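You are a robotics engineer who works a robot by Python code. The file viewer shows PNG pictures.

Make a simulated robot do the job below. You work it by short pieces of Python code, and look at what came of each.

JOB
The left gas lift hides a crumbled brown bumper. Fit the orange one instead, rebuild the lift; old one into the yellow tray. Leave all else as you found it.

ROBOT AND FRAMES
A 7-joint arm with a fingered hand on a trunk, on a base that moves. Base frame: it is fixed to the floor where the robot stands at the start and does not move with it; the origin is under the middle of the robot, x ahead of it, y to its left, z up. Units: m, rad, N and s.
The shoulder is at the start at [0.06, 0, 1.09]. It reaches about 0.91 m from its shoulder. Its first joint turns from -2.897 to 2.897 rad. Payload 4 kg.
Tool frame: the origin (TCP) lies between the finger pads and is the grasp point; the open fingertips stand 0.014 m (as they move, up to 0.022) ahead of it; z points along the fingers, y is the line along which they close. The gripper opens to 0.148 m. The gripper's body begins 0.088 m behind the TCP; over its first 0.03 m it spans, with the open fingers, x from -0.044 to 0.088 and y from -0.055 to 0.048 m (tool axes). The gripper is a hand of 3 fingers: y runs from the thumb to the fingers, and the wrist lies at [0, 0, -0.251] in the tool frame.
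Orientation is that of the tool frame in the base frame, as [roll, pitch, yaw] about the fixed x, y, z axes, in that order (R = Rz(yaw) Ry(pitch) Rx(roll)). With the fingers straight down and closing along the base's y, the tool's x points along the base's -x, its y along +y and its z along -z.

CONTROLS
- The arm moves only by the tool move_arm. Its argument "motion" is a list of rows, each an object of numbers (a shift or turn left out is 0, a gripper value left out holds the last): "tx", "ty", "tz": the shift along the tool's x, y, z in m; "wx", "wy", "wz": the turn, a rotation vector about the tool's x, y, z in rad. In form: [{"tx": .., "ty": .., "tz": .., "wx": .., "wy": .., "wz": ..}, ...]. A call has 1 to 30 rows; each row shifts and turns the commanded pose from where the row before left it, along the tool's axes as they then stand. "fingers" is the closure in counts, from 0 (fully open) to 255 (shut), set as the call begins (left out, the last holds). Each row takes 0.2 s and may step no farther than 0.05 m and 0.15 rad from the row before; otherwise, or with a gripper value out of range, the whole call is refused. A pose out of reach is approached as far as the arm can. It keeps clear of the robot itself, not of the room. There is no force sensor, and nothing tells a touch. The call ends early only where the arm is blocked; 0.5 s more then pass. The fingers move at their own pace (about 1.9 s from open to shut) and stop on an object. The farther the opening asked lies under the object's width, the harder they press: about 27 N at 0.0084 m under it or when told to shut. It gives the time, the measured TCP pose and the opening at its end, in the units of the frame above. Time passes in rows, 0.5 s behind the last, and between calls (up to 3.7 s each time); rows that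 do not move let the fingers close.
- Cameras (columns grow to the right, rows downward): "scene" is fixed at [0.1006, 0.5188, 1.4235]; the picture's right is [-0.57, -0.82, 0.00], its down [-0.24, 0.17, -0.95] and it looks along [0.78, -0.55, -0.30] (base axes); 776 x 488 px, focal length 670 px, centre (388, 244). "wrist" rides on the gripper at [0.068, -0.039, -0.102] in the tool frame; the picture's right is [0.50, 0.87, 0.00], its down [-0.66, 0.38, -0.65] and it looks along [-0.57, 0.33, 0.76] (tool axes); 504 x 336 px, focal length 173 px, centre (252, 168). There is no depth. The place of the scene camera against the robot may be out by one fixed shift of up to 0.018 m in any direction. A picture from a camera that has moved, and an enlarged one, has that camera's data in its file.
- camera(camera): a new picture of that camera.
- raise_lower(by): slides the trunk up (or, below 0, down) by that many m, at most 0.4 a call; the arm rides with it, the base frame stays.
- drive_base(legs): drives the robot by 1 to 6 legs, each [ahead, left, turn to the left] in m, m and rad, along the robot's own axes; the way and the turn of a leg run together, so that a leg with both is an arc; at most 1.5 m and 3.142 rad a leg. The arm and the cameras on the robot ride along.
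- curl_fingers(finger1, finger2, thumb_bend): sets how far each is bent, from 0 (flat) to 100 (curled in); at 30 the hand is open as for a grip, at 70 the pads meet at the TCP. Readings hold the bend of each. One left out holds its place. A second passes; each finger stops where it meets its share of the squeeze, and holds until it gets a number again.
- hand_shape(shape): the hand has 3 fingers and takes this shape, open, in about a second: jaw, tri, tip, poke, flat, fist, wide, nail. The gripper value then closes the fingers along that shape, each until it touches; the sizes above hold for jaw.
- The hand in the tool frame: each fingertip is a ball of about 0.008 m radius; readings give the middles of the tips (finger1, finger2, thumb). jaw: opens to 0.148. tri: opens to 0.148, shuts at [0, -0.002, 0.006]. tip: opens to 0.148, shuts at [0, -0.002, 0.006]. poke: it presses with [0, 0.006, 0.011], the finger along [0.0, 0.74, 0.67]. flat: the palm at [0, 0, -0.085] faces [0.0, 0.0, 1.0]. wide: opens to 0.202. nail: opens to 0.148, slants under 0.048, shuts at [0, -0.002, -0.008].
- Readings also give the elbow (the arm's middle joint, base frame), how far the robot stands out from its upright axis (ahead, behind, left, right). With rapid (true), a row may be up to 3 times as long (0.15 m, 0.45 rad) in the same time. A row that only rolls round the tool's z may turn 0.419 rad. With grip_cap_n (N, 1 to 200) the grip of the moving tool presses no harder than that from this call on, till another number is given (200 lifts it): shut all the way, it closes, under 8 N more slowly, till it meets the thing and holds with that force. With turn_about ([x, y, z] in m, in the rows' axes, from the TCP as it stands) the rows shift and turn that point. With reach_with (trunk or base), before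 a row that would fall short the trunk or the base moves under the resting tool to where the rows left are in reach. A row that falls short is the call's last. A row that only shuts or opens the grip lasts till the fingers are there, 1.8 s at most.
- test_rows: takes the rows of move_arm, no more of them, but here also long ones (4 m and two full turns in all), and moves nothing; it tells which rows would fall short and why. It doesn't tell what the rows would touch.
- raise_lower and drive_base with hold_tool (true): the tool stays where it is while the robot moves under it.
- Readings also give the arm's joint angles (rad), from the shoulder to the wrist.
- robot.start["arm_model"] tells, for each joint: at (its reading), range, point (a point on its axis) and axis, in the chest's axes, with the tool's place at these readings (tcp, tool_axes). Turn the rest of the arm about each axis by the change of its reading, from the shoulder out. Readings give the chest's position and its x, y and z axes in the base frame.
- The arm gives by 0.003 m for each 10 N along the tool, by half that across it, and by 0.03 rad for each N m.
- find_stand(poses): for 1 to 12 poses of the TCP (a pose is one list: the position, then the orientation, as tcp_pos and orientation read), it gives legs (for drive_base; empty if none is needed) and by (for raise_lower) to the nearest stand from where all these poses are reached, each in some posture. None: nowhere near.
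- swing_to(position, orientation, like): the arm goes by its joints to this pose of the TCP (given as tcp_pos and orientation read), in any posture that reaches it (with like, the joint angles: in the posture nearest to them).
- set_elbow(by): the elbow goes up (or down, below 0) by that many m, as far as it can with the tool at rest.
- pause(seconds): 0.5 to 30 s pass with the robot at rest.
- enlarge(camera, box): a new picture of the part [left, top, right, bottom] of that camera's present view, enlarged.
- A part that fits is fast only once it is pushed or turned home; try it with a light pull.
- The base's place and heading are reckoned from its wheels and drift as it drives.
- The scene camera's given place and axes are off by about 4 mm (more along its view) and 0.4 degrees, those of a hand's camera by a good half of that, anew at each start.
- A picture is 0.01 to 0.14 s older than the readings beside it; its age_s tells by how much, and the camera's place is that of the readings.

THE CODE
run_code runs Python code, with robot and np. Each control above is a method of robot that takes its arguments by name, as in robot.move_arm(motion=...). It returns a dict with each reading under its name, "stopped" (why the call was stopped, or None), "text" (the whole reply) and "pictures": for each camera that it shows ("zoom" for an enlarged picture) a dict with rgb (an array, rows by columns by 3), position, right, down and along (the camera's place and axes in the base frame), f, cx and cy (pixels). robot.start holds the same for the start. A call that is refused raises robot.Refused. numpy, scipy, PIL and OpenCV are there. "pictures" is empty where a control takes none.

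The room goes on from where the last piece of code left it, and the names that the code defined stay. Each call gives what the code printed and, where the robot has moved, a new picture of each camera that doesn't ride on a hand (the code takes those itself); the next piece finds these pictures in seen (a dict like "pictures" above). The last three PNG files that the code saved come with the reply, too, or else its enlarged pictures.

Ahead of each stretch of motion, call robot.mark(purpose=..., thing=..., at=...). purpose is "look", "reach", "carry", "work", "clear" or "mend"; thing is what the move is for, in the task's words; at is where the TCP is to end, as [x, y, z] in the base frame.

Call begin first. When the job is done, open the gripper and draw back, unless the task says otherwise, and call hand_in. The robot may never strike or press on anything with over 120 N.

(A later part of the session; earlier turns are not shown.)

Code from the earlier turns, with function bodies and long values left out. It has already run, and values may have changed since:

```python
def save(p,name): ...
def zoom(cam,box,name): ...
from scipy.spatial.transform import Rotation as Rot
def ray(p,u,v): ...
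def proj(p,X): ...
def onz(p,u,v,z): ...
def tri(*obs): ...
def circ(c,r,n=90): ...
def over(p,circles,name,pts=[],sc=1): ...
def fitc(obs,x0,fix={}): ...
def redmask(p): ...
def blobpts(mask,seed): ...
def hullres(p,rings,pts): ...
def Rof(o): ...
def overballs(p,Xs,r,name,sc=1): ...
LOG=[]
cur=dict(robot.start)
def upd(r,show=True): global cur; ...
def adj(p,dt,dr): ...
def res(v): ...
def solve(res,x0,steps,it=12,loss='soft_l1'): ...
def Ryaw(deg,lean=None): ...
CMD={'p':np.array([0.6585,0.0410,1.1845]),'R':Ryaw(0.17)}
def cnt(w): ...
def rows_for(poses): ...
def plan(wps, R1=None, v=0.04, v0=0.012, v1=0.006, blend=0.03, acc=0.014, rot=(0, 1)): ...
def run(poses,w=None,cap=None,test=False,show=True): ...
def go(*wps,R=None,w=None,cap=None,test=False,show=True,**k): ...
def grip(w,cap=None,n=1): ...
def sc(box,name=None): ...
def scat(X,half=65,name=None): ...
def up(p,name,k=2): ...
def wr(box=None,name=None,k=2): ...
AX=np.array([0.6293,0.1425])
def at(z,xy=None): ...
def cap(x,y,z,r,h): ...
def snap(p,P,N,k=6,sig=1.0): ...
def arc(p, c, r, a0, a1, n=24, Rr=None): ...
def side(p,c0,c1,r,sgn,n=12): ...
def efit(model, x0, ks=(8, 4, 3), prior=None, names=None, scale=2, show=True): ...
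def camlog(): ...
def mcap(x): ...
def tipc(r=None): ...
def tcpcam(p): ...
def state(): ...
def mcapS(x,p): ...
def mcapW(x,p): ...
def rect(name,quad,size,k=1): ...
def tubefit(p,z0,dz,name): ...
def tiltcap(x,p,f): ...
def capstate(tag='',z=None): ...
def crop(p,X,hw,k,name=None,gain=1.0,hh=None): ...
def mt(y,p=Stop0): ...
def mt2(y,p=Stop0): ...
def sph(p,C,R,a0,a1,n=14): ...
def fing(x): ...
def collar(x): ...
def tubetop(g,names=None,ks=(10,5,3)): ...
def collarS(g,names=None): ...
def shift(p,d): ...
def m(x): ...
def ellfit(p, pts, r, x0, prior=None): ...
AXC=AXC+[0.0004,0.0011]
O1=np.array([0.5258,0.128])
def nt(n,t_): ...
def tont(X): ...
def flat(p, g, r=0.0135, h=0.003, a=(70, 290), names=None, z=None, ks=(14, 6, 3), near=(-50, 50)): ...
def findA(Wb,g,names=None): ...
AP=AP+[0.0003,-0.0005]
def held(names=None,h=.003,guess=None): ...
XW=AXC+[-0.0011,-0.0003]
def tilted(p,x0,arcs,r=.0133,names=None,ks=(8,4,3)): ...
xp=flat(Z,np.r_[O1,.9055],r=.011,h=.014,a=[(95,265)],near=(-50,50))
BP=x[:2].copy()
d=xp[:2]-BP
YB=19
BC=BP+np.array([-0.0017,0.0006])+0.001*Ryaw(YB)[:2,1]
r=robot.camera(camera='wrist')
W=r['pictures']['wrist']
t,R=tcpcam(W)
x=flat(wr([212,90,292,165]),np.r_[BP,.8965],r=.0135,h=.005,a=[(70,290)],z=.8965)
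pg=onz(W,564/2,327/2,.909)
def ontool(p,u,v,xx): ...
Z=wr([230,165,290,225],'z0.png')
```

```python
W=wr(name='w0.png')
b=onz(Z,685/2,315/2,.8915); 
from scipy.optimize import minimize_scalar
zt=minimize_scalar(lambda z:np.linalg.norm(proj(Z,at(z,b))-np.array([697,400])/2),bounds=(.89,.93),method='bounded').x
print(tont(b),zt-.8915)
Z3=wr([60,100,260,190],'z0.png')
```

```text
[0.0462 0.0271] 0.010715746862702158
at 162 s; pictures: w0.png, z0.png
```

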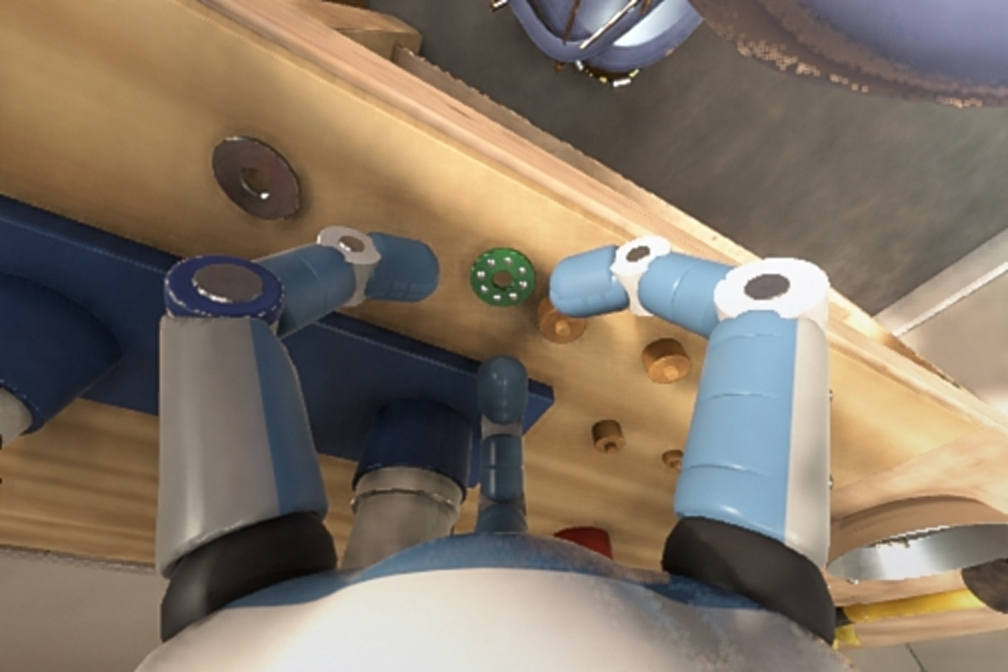

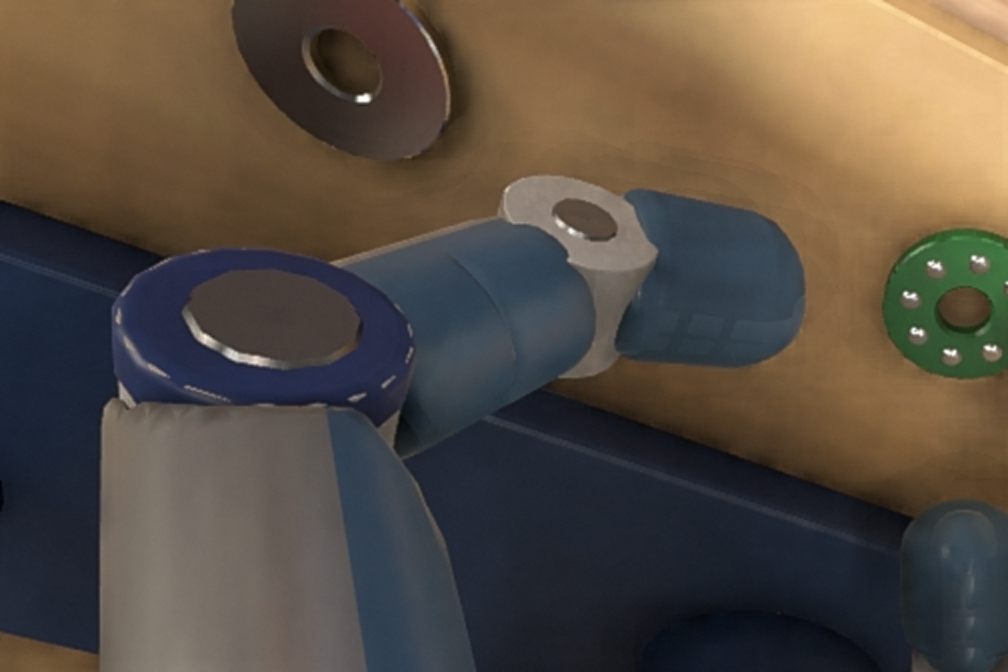

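```python
YB=25
BC=CMD['p'][:2]+(R@np.array([0.001,0.0004,0]))[:2]
robot.mark(purpose='mend',thing='green bearing (pick it off the board)',at=[*BP,0.891])
go(at(.908,BC),at(.8915,BC),R=Ryaw(YB),rot=(0,.4),v=.005,v0=.003,v1=.002,blend=.004)
W=wr(name='w0.png')
Z=wr([202,105,302,195])
x=flat(Z,np.r_[BP,.8965],r=.0135,h=.005,a=[(140,220)],z=.8965,names=['z1.png'])
t,R=tcpcam(W); print(x,t,'rel tcp',(R.T@(x-t)*1000).round(1))
```

```text
stop None t 163.2 tcp [0.5334 0.1001 0.891 ] ori [ 3.141e+00 -1.000e-03 -2.704e+00] w 0.0398 
 tips [[0.0234, 0.0144, -0.0092], [-0.0242, 0.0143, -0.0079], [0.0001, -0.0285, -0.008]] bend [63.0, 64.0, 53.0] q [0.504, 0.316, 0.93, 2.463, -0.501, 0.543, -1.164] base [0.2071, 0.0008, 0.004] chest z 1.0886
 meas-cmd mm [ 1.3  0.4 -0.5] rot mrad [0.1 1.2 1.3]
 fit [0.53336 0.09786] med res px 0.99 p80 1.39
[0.53335514 0.09785583 0.8965    ] [0.53250953 0.09808416 0.89210234] rel tcp [-0.7 -0.6 -4.4]
at 163 s; pictures: scene, w0.png, z1.png
```

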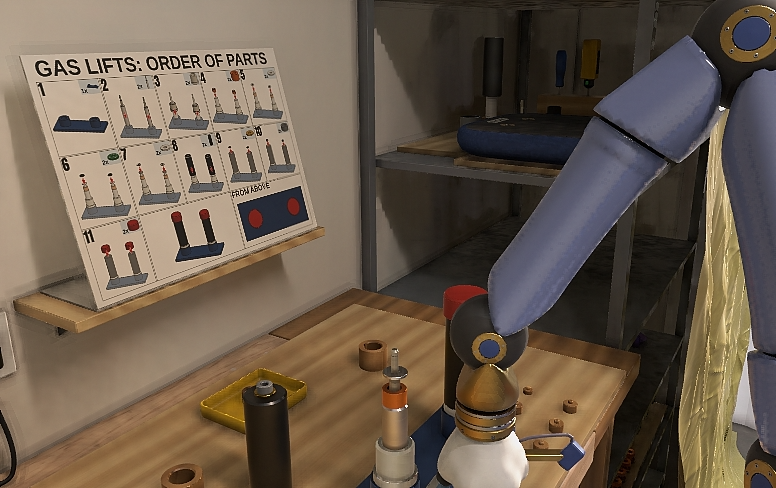

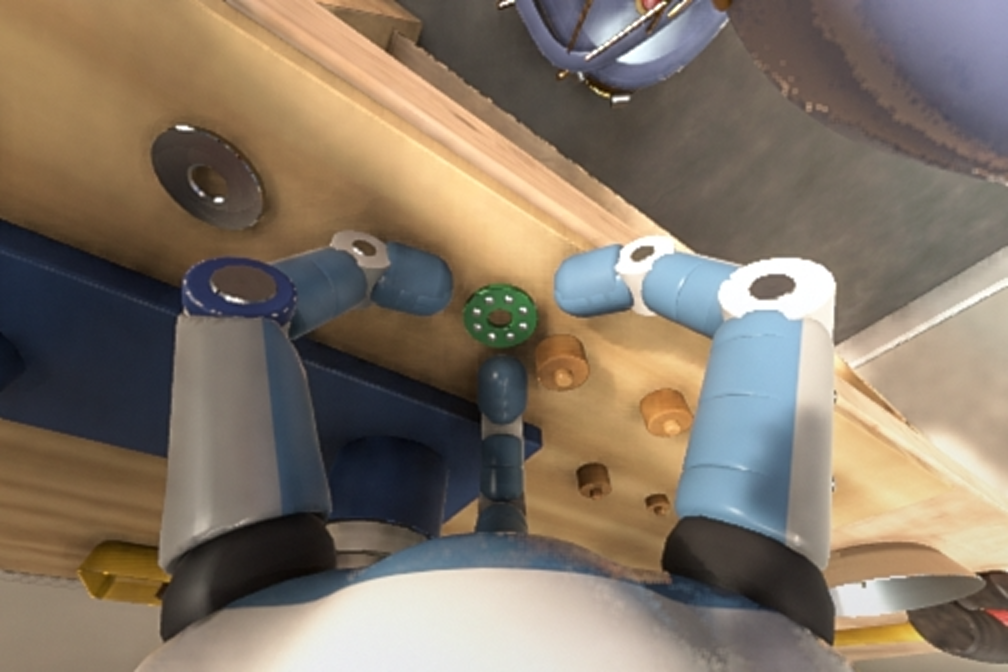

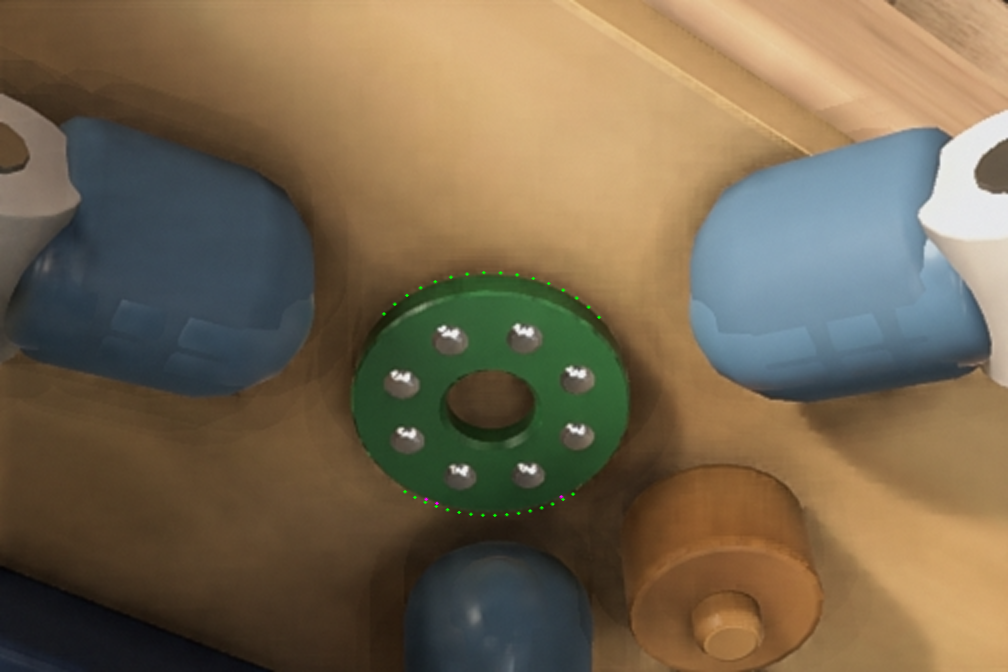

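```python
p=at(.8910,CMD['p'][:2])
run([(p,CMD['R']),(p,CMD['R'])],w=0,cap=5)
Z=wr([202,105,302,195],'z0.png')
```

```text
stop None t 164.1 tcp [0.5332 0.1    0.8909] ori [-3.141e+00  1.000e-03 -2.707e+00] w 0.0256 
 tips [[0.0166, 0.01, -0.0078], [-0.016, 0.0099, -0.0084], [0.0003, -0.0207, -0.0075]] bend [69.0, 70.0, 57.0] q [0.501, 0.316, 0.927, 2.463, -0.503, 0.543, -1.159] base [0.2071, 0.0008, 0.004] chest z 1.0886
 meas-cmd mm [ 1.1  0.3 -0.1] rot mrad [-0.1 -1.2 -1.7]
at 164 s; pictures: scene, z0.png
```

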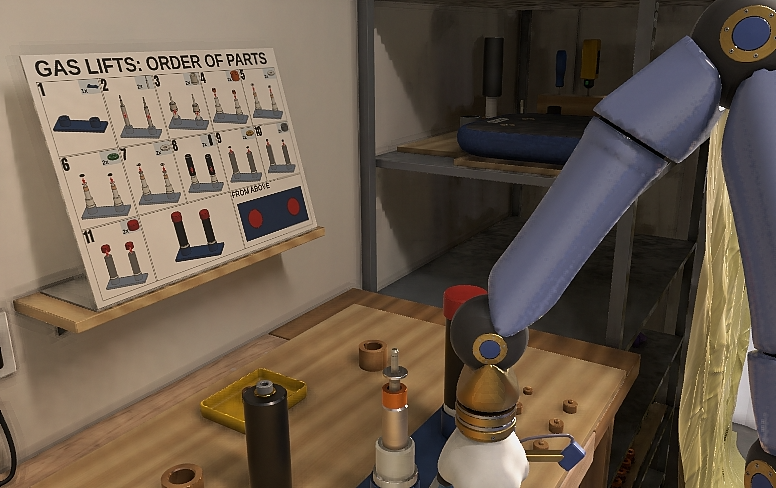

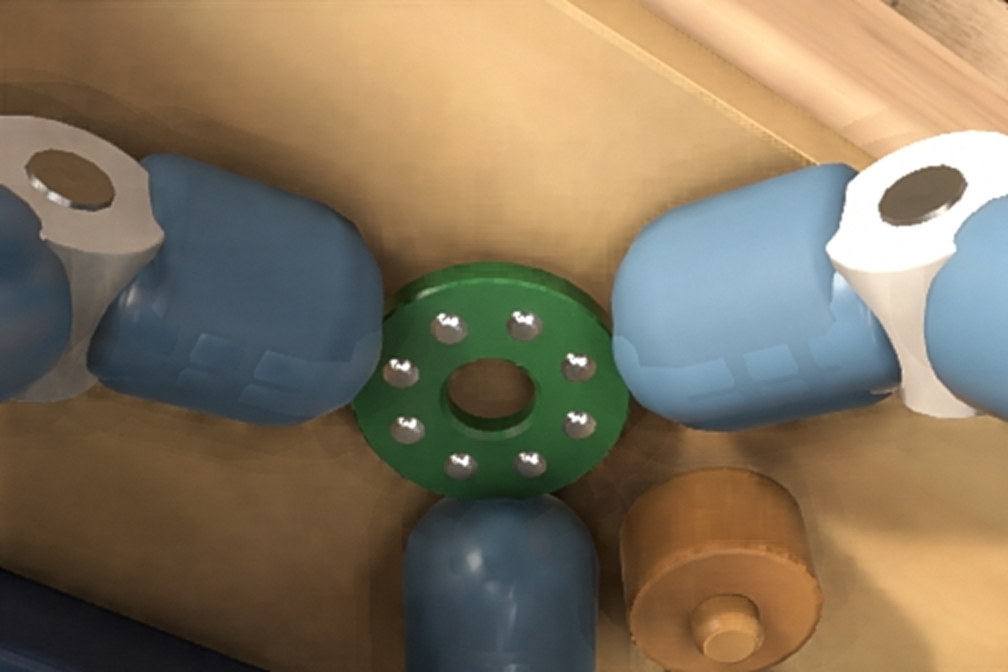

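```python
robot.mark(purpose='carry',thing='green bearing',at=[0.6273,0.142,1.106])
go(at(.923,CMD['p'][:2]),v=.008,v0=.006,v1=.008)
Z=wr([202,105,302,195],'z0.png')
print(AX,AXC,XW, 'AP' in globals() and AP)
```

```text
stop None t 165.6 tcp [0.5338 0.0991 0.9212] ori [ 3.141  0.    -2.705] w 0.0202 
 tips [[0.0145, 0.0089, -0.0078], [-0.0148, 0.0087, -0.0082], [-0.0008, -0.0189, -0.0081]] bend [70.0, 71.0, 57.0] q [0.649, 0.211, 1.07, 2.436, -0.321, 0.627, -1.33] base [0.2071, 0.0008, 0.004] chest z 1.0886
 meas-cmd mm [ 1.7 -0.6 -1.8] rot mrad [0.5 0.3 0.3]
[0.6293 0.1425] [0.6284 0.1423] [0.6273 0.142 ] [0.5531391  0.06898144]
at 166 s; pictures: scene, z0.png
```

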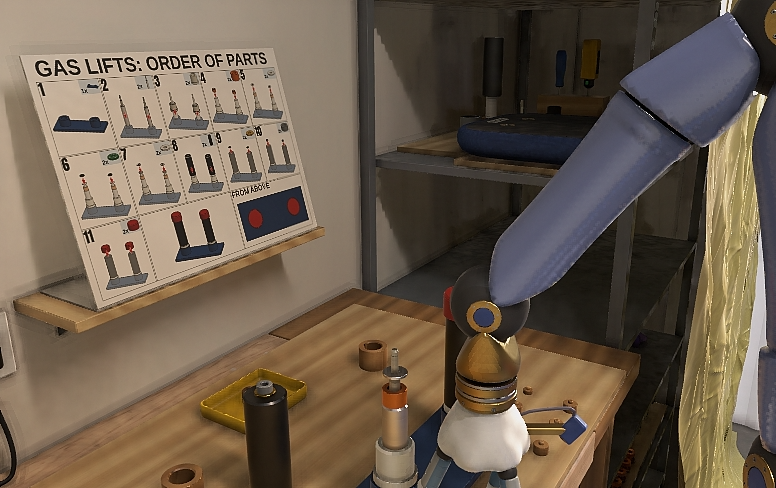

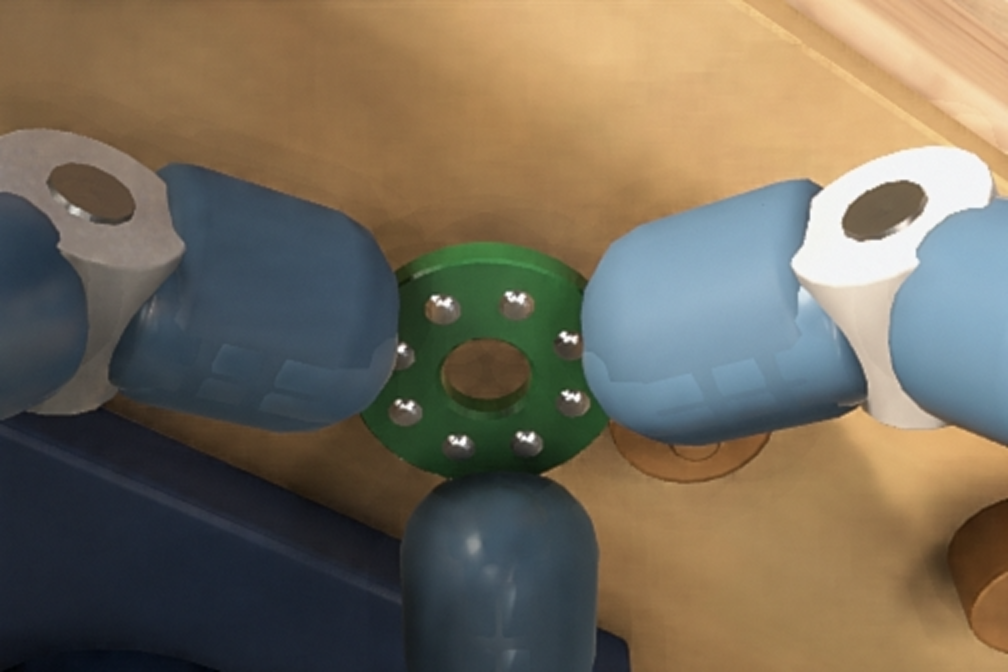

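```python
print([(l['clock'],l['grip_width'],l['tcp_pos'][2]) for l in LOG[-40:]])
Z2=wr([202,105,302,195],'z0.png')
print(np.abs(Z2['rgb'].astype(float)-Z['rgb']).mean())
```

```text
[(105.2, 0.0004, 0.9111), (106.1, 0.0004, 0.9124), (107.4, 0.0004, 0.9078), (109.1, 0.0004, 0.9085), (111.8, 0.0004, 0.9105), (112.8, 0.0004, 0.9475), (113.7, 0.1463, 0.9473), (116.7, 0.0388, 0.9472), (117.8, 0.0393, 0.912), (119.1, 0.0393, 0.8942), (119.7, 0.0394, 0.8913), (120.3, 0.0401, 0.892), (121.0, 0.0307, 0.8924), (121.7, 0.0228, 0.8921), (122.5, 0.0212, 0.9059), (126.5, 0.0212, 0.9057), (129.6, 0.0205, 1.1038), (131.1, 0.0209, 1.0879), (132.1, 0.0208, 1.0691), (133.3, 0.0454, 1.0693), (134.8, 0.0405, 1.13), (136.4, 0.0001, 1.1299), (138.4, 0.0001, 0.9399), (139.7, 0.0001, 0.915), (141.0, 0.0001, 0.9126), (142.5, 0.0001, 0.9084), (145.3, 0.0001, 0.9089), (148.2, 0.0001, 0.9379), (149.4, 0.0001, 0.9178), (151.1, 0.0001, 0.9106), (152.4, 0.0001, 0.9156), (154.0, 0.0001, 0.9093), (155.8, 0.0001, 0.9081), (157.3, 0.0001, 0.9083), (158.6, 0.0001, 0.9475), (159.5, 0.1438, 0.9474), (161.3, 0.0527, 0.9161), (163.2, 0.0398, 0.891), (164.1, 0.0256, 0.8909), (165.6, 0.0202, 0.9212)]
10.567015463592844
at 166 s; pictures: z0.png
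```

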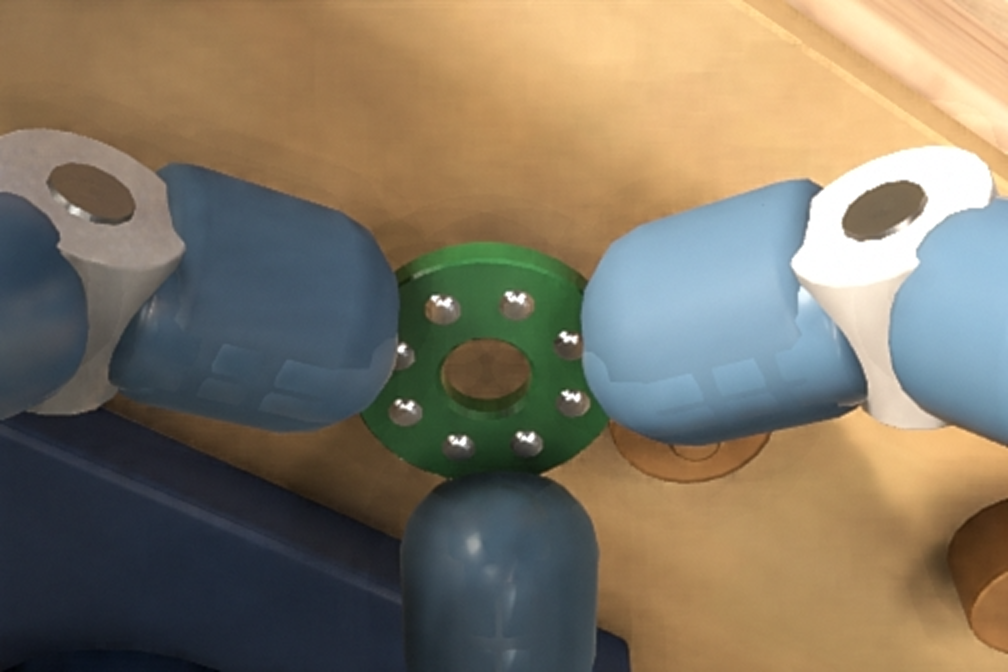

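```python
def bear(p,pts,idx,x0):
    t,R=tcpcam(p); pts=np.array(pts)/2
    def res(x):
        a=x[5]+np.array(idx)*np.pi/4
        P=x[:3]+.009*np.c_[np.cos(a),np.sin(a),0*a]@Rot.from_rotvec([x[3],x[4],0]).as_matrix().T
        return (proj(p,t+P@R.T)-pts).ravel()
    best=None
    from scipy.optimize import least_squares
    for a0 in np.arange(0,6.28,.8):
        s=least_squares(res,np.r_[x0,0,0,a0],x_scale=[.001]*3+[.05]*3)
        if abs(s.x[3])<.6 and abs(s.x[4])<.6 and (best is None or s.cost<best.cost): best=s
    print('centre mm',(best.x[:3]*1000).round(1),'tilt deg',np.degrees(best.x[3:5]).round(1),'rms',np.std(best.fun).round(2)); return best.x
bear(Z2,[(442,309),(516,305),(570,345),(573,402),(526,443),(458,446),(405,411)],[0,1,2,3,4,5,6],[0,0,-.004])
bear(Z2,[(442,309),(516,305),(573,402),(526,443),(458,446),(405,411)],[0,1,3,4,5,6],[0,0,-.004])
bear(Z2,[(450,340),(524,338),(577,380),(577,436),(528,475),(459,476),(407,440),(401,384)],range(8),[0,0,-.004])
bear(Z2,[(449,328),(524,326),(578,367),(579,425),(530,464),(461,466),(407,430),(400,373)],range(8),[0,0,-.004])
```

```text
centre mm [ 2.  -2.6 -2.8] tilt deg [-0.1  0.1] rms 0.09
centre mm [ 2.1 -2.6 -2.9] tilt deg [-0.   0.1] rms 0.08
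centre mm [ 0.9 -1.4 -5.7] tilt deg [-0.2  0. ] rms 0.13
centre mm [ 2.4 -2.2 -6.2] tilt deg [-0.2  0.5] rms 0.13
at 166 s; pictures: none, as the robot has not moved
```

```python
P0=CMD['p'][:2].copy()
go(at(1.135,P0),at(1.130,XW),at(1.107,XW),R=Ryaw(45),rot=(.02,.6),blend=[.03,.014],v=.03,v0=.008,v1=.003,acc=.008)
S=scat(at(1.098),40); crop(S,at(1.098),168,3,'s0.png',hh=112)
Z=wr([200,105,304,200],'z0.png')
```

```text
stop None t 169.1 tcp [0.63   0.1428 1.108 ] ori [ 3.138e+00  1.000e-03 -2.360e+00] w 0.0195 
 tips [[0.0145, 0.0089, -0.0078], [-0.0144, 0.0087, -0.0078], [-0.0008, -0.0189, -0.0081]] bend [70.0, 71.0, 57.0] q [0.579, 0.188, 1.072, 1.777, -0.169, 1.278, -1.817] base [0.2071, 0.0008, 0.004] chest z 1.0889
 meas-cmd mm [2.7 0.8 1. ] rot mrad [ 3.3  1.8 -3.8]
at 169 s; pictures: scene, s0.png, z0.png
```

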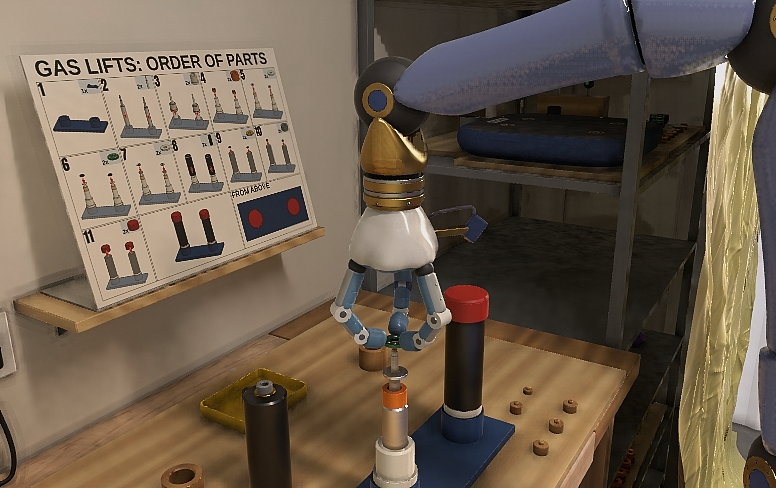

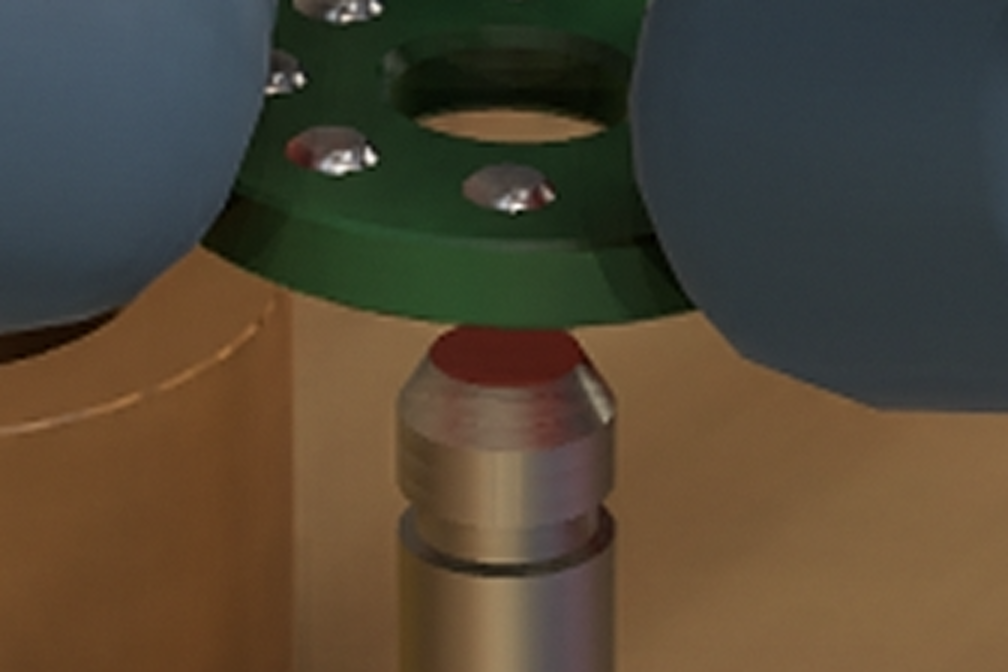

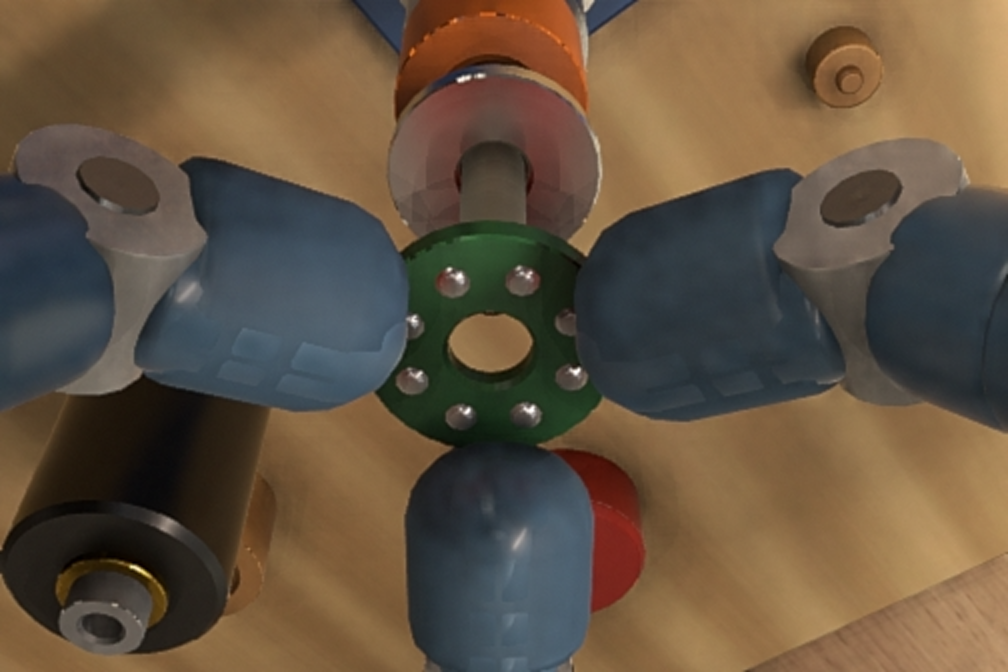

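```python
robot.mark(purpose='carry',thing='green bearing',at=[*XW,1.0762])
go(at(1.089,XW),v=.004,v0=.003,v1=.003)
S=scat(at(1.088),50); crop(S,at(1.088),252,2,'s0.png',hh=168)
Z=wr([200,105,304,200],'z0.png')
```

```text
stop None t 170.4 tcp [0.6295 0.1422 1.0884] ori [ 3.140e+00 -1.000e-03 -2.357e+00] w 0.0195 
 tips [[0.0145, 0.0089, -0.0078], [-0.0144, 0.0087, -0.0078], [-0.0008, -0.0189, -0.0081]] bend [70.0, 71.0, 57.0] q [0.565, 0.206, 1.061, 1.822, -0.188, 1.223, -1.799] base [0.2071, 0.0008, 0.004] chest z 1.0889
 meas-cmd mm [ 2.2  0.2 -0.6] rot mrad [ 0.4  1.8 -0.8]
at 170 s; pictures: scene, s0.png, z0.png
```

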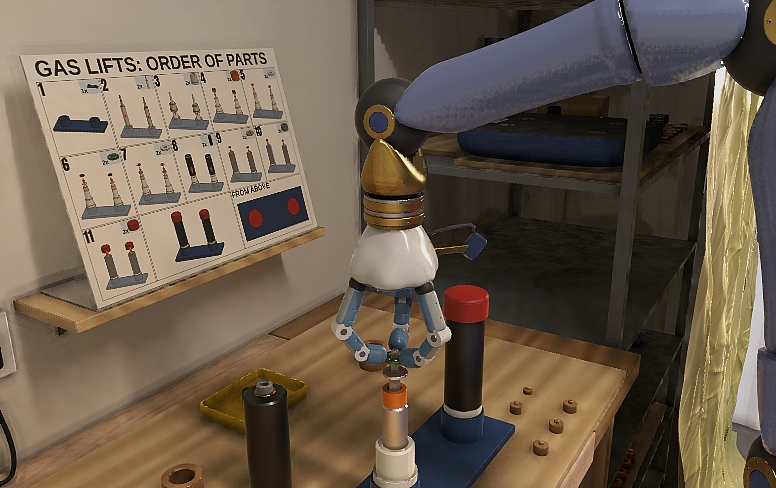

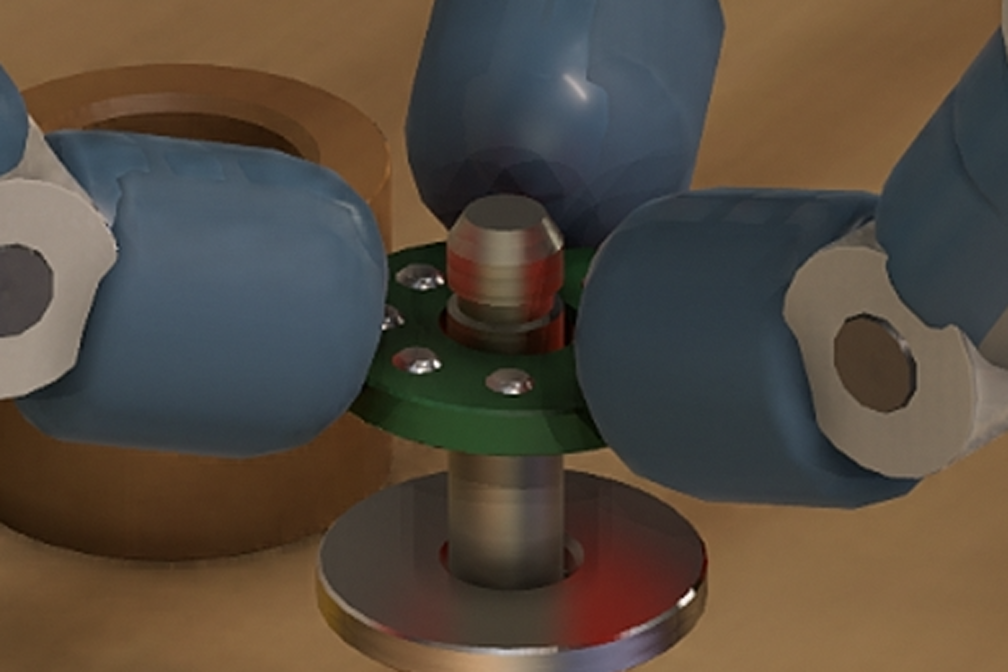

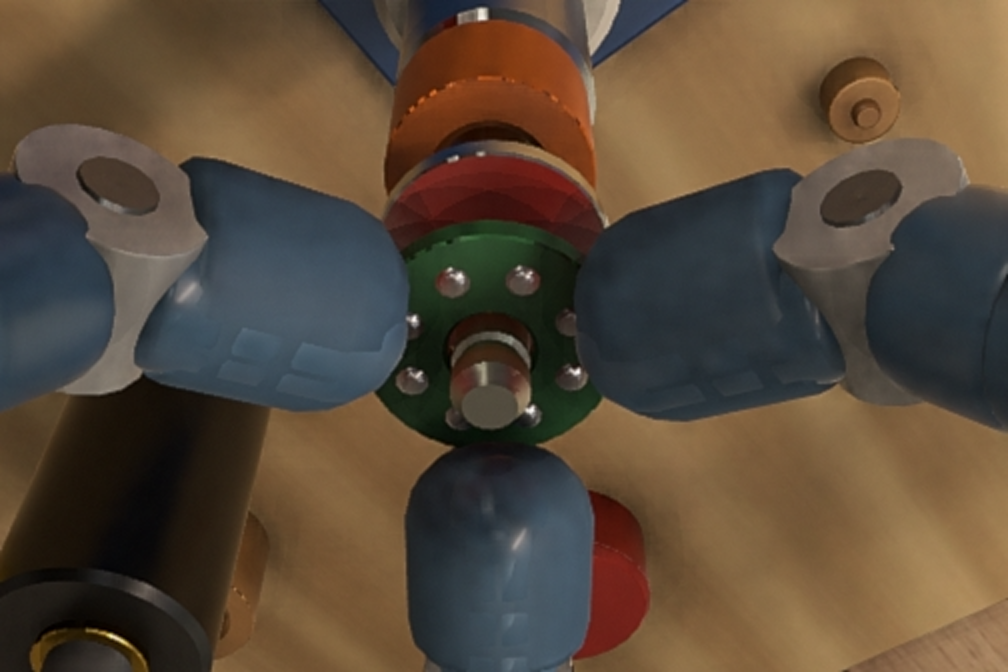

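```python
go(at(1.0748,XW),v=.005,v0=.004,v1=.002,show=False)
robot.mark(purpose='clear',thing='green bearing',at=[*XW,1.075])
grip(.040,25)
S=scat(at(1.078),50); crop(S,at(1.078),252,2,'s0.png',hh=168)
Z=wr([200,105,304,200],'z0.png')
```

```text
stop None t 173.0 tcp [0.6296 0.1413 1.0739] ori [ 3.138  0.    -2.361] w 0.0387 
 tips [[0.0241, 0.0143, -0.0091], [-0.0243, 0.0139, -0.008], [0.0006, -0.0277, -0.0082]] bend [64.0, 64.0, 52.0] q [0.557, 0.222, 1.052, 1.857, -0.204, 1.182, -1.787] base [0.2071, 0.0008, 0.004] chest z 1.0889
 meas-cmd mm [ 2.3 -0.7 -0.9] rot mrad [ 2.5  2.5 -4.8]
at 173 s; pictures: scene, s0.png, z0.png
```

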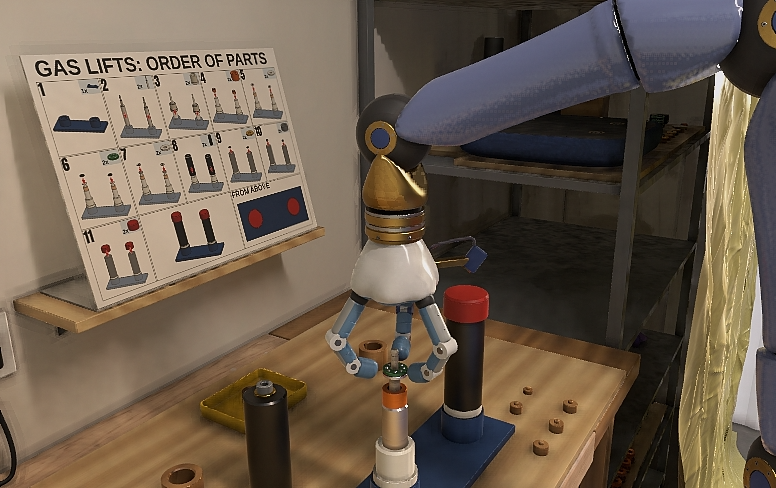

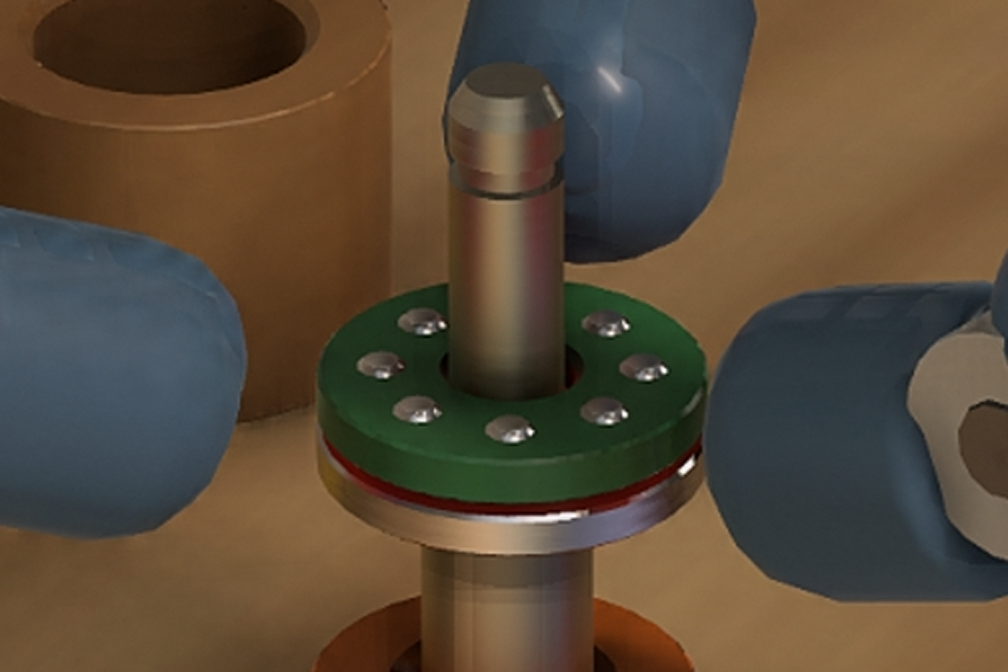

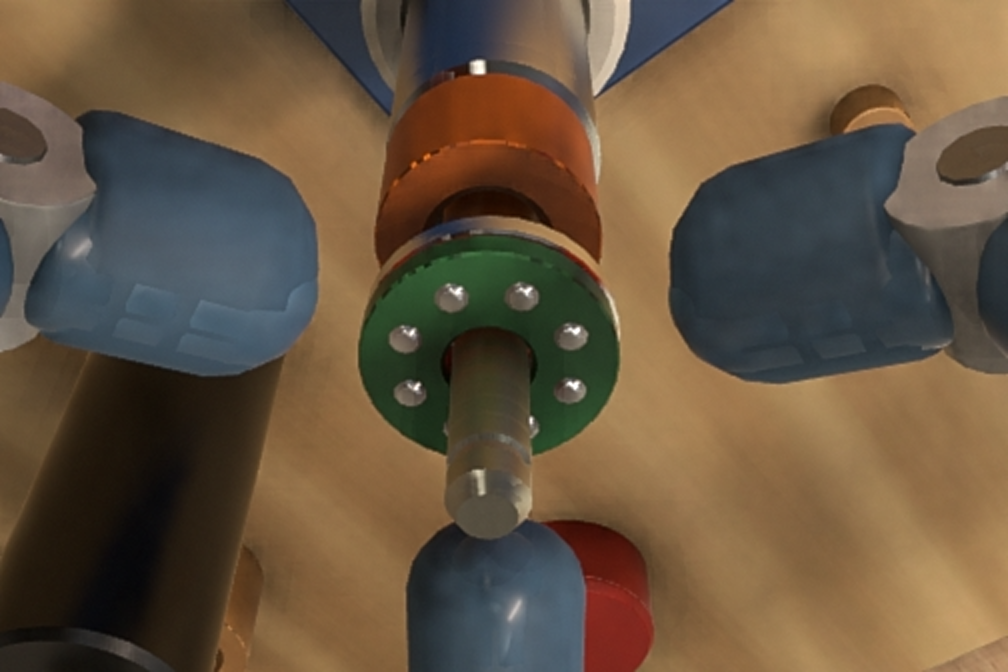

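```python
WB=np.array([0.5738,0.0132])
WC=WB+np.array([-0.0015,-0.0003])+0.001*Ryaw(45)[:2,1]
u=(WC-XW)/np.linalg.norm(WC-XW)
robot.mark(purpose='mend',thing='upper washer (pick it off the board)',at=[*WB,0.912])
go(at(1.122,XW),at(1.119,XW+.055*u),at(1.0,WC),at(.912,WC),blend=[.014,.025,.04],v=.034,v0=.008,v1=.005,acc=.009)
W=wr(name='w0.png')
Z=wr([212,95,292,170])
x=flat(Z,np.r_[WB,.8945],z=.8945,names=['z1.png'],ks=(30,14,6,3))
t,R=tcpcam(W); print(x,t,'rel tcp',(R.T@(x-t)*1000).round(1))
```

```text
stop None t 176.1 tcp [0.5718 0.0135 0.9123] ori [ 3.139e+00  1.000e-03 -2.359e+00] w 0.0387 
 tips [[0.0241, 0.0143, -0.0091], [-0.0243, 0.0139, -0.008], [0.0006, -0.0277, -0.0082]] bend [64.0, 64.0, 52.0] q [0.74, 0.274, 0.852, 2.375, -0.356, 0.614, -1.963] base [0.2071, 0.0008, 0.004] chest z 1.0883
 meas-cmd mm [ 0.2 -0.1  0.3] rot mrad [ 2.5  1.1 -2.8]
 fit [0.5727 0.0157] med res px 0.87 p80 2.21
[0.57270099 0.0156995  0.8945    ] [0.57133219 0.01450566 0.91169433] rel tcp [-1.8 -0.2 17.2]
at 176 s; pictures: scene, w0.png, z1.png
```

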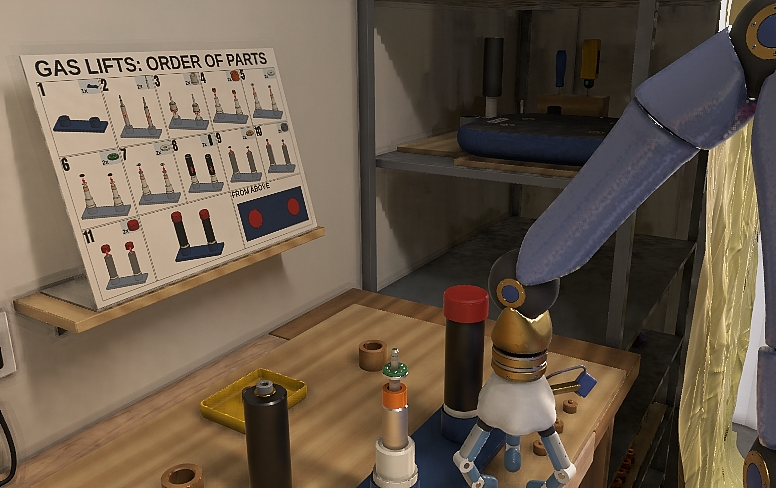

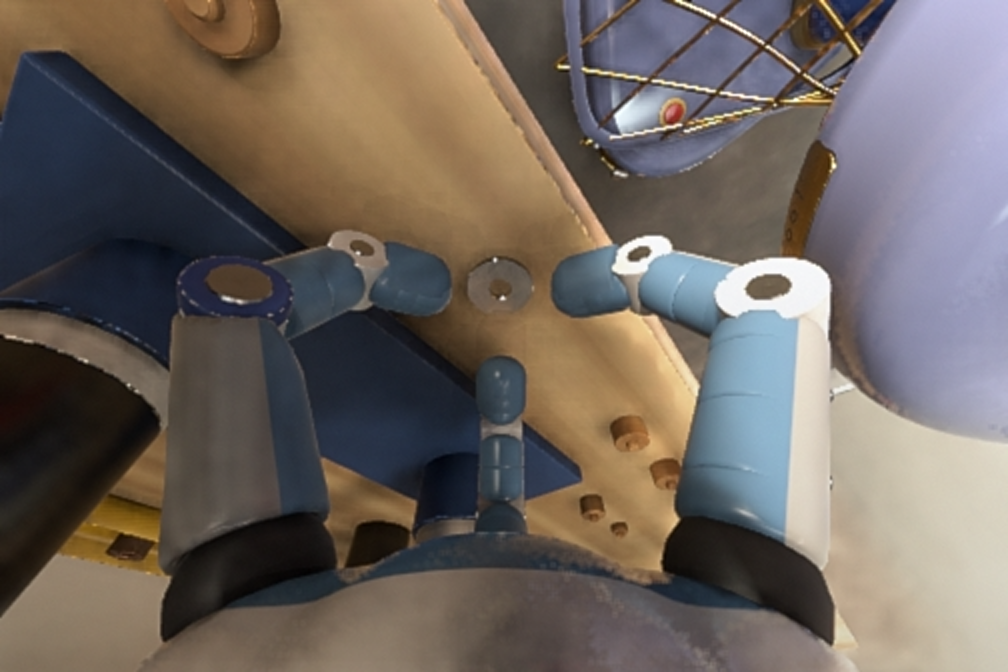

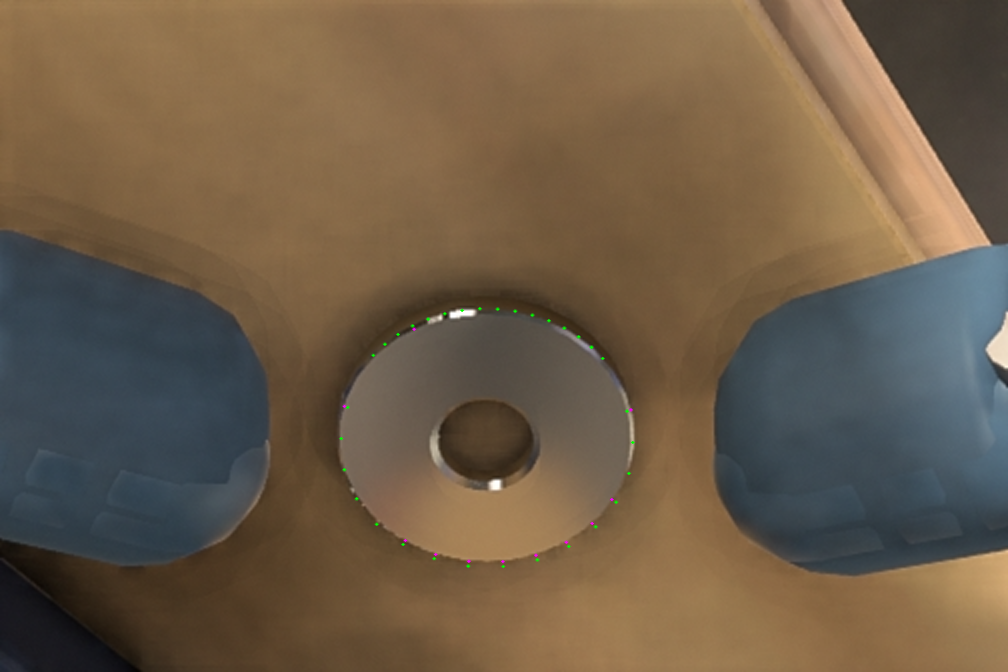

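```python
h=onz(Z,485/2,441/2,.8945); rel=R.T@(h-t); print((rel*1000).round(1))
WC=CMD['p'][:2]+(R@np.array([rel[0]-.0003,rel[1]+.001,0]))[:2]
go(at(.905,WC),at(.8910,WC),v=.005,v0=.003,v1=.002,blend=.004)
Z=wr([202,105,302,195],'z0.png'); t,R=tcpcam(Z); print(t)
```

```text
[-0.7 -1.  17.2]
stop None t 177.6 tcp [0.5735 0.0138 0.8907] ori [ 3.139e+00  1.000e-03 -2.360e+00] w 0.0397 
 tips [[0.0241, 0.0128, -0.0094], [-0.0243, 0.0135, -0.009], [0.0004, -0.0281, -0.0088]] bend [64.0, 64.0, 52.0] q [0.674, 0.335, 0.784, 2.386, -0.449, 0.559, -1.883] base [0.2071, 0.0008, 0.004] chest z 1.0883
 meas-cmd mm [ 1.2 -0.5 -0.3] rot mrad [ 2.5  1.1 -3.8]
[0.57461012 0.01313201 0.89106421]
at 178 s; pictures: scene, z0.png
```

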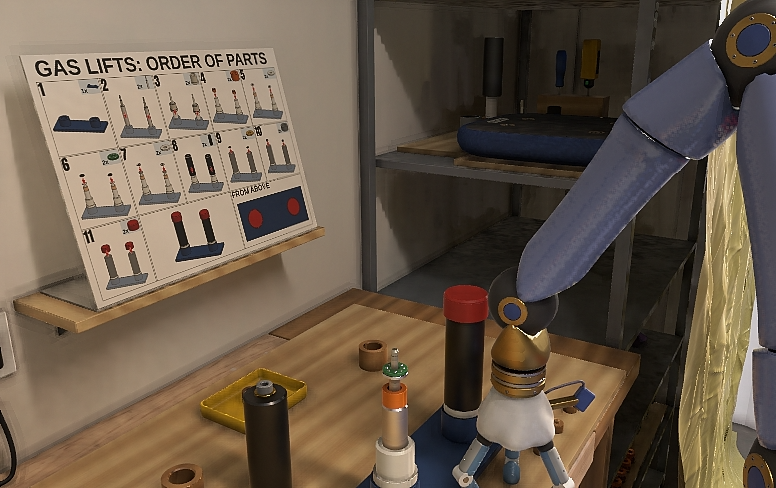

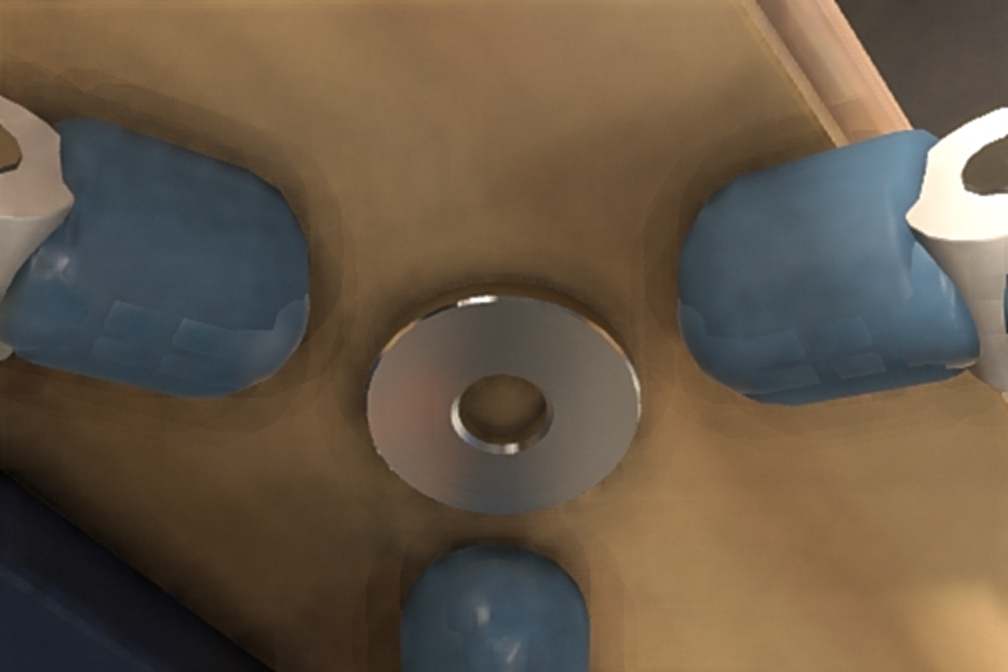

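```python
grip(0,5,n=3)
Z=wr([202,105,302,195],'z0.png')
```

```text
stop None t 178.7 tcp [0.5746 0.0137 0.8925] ori [ 3.142e+00  3.000e-03 -2.358e+00] w 0.0213 
 tips [[0.016, 0.0081, -0.0082], [-0.0159, 0.0086, -0.007], [0.0, -0.0187, -0.0082]] bend [70.0, 70.0, 58.0] q [0.675, 0.333, 0.785, 2.386, -0.447, 0.56, -1.885] base [0.2071, 0.0008, 0.004] chest z 1.0883
 meas-cmd mm [ 2.3 -0.6  1.5] rot mrad [ 1.8 -2.4 -1.8]
at 179 s; pictures: scene, z0.png
```

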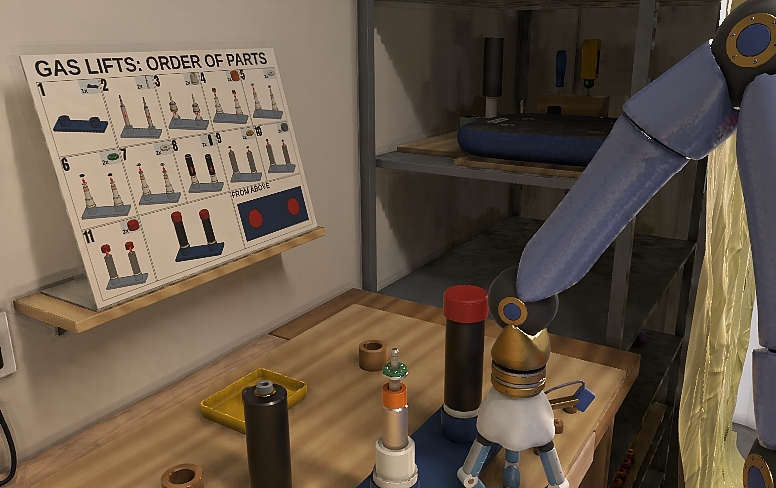

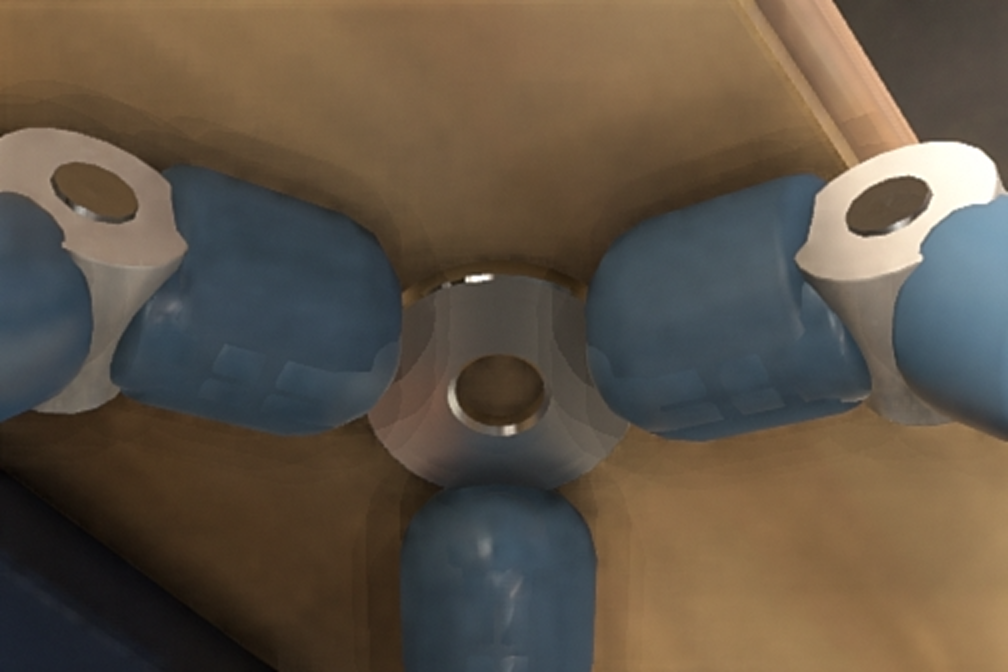

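```python
robot.mark(purpose='carry',thing='upper washer',at=[*XW,1.107])
P0=CMD['p'][:2].copy()
go(at(.915,P0),v=.008,v0=.006,v1=.008)
Z=wr([202,105,302,195],'z0.png')
if cur['grip_width']>.018:
    go(at(1.0,P0),at(1.127,XW+.058*u),at(1.128,XW),at(1.106,XW),blend=[.04,.025,.014],v=.03,v0=.008,v1=.003,acc=.008)
    S=scat(at(1.098),50); crop(S,at(1.101),168,3,'s0.png',hh=112)
    Z=wr([200,105,304,200],'z1.png')
```

```text
stop None t 179.9 tcp [0.5749 0.0147 0.913 ] ori [ 3.14e+00  2.00e-03 -2.36e+00] w 0.0214 
 tips [[0.016, 0.0081, -0.0082], [-0.0159, 0.0086, -0.007], [0.0001, -0.019, -0.0092]] bend [70.0, 70.0, 57.0] q [0.744, 0.269, 0.857, 2.368, -0.346, 0.623, -1.97] base [0.2071, 0.0008, 0.004] chest z 1.0883
 meas-cmd mm [ 2.6  0.4 -2. ] rot mrad [ 2.5 -0.3 -3.8]
stop None t 183.0 tcp [0.6289 0.1417 1.1047] ori [ 3.139  0.    -2.359] w 0.021 
 tips [[0.0152, 0.0084, -0.009], [-0.0149, 0.0079, -0.0095], [0.0001, -0.019, -0.0092]] bend [71.0, 71.0, 57.0] q [0.646, 0.209, 1.155, 1.787, -0.197, 1.276, -1.792] base [0.2071, 0.0008, 0.004] chest z 1.0888
 meas-cmd mm [ 1.6 -0.3 -1.3] rot mrad [ 1.8  1.8 -2.8]
at 183 s; pictures: scene, z0.png, s0.png, z1.png
```

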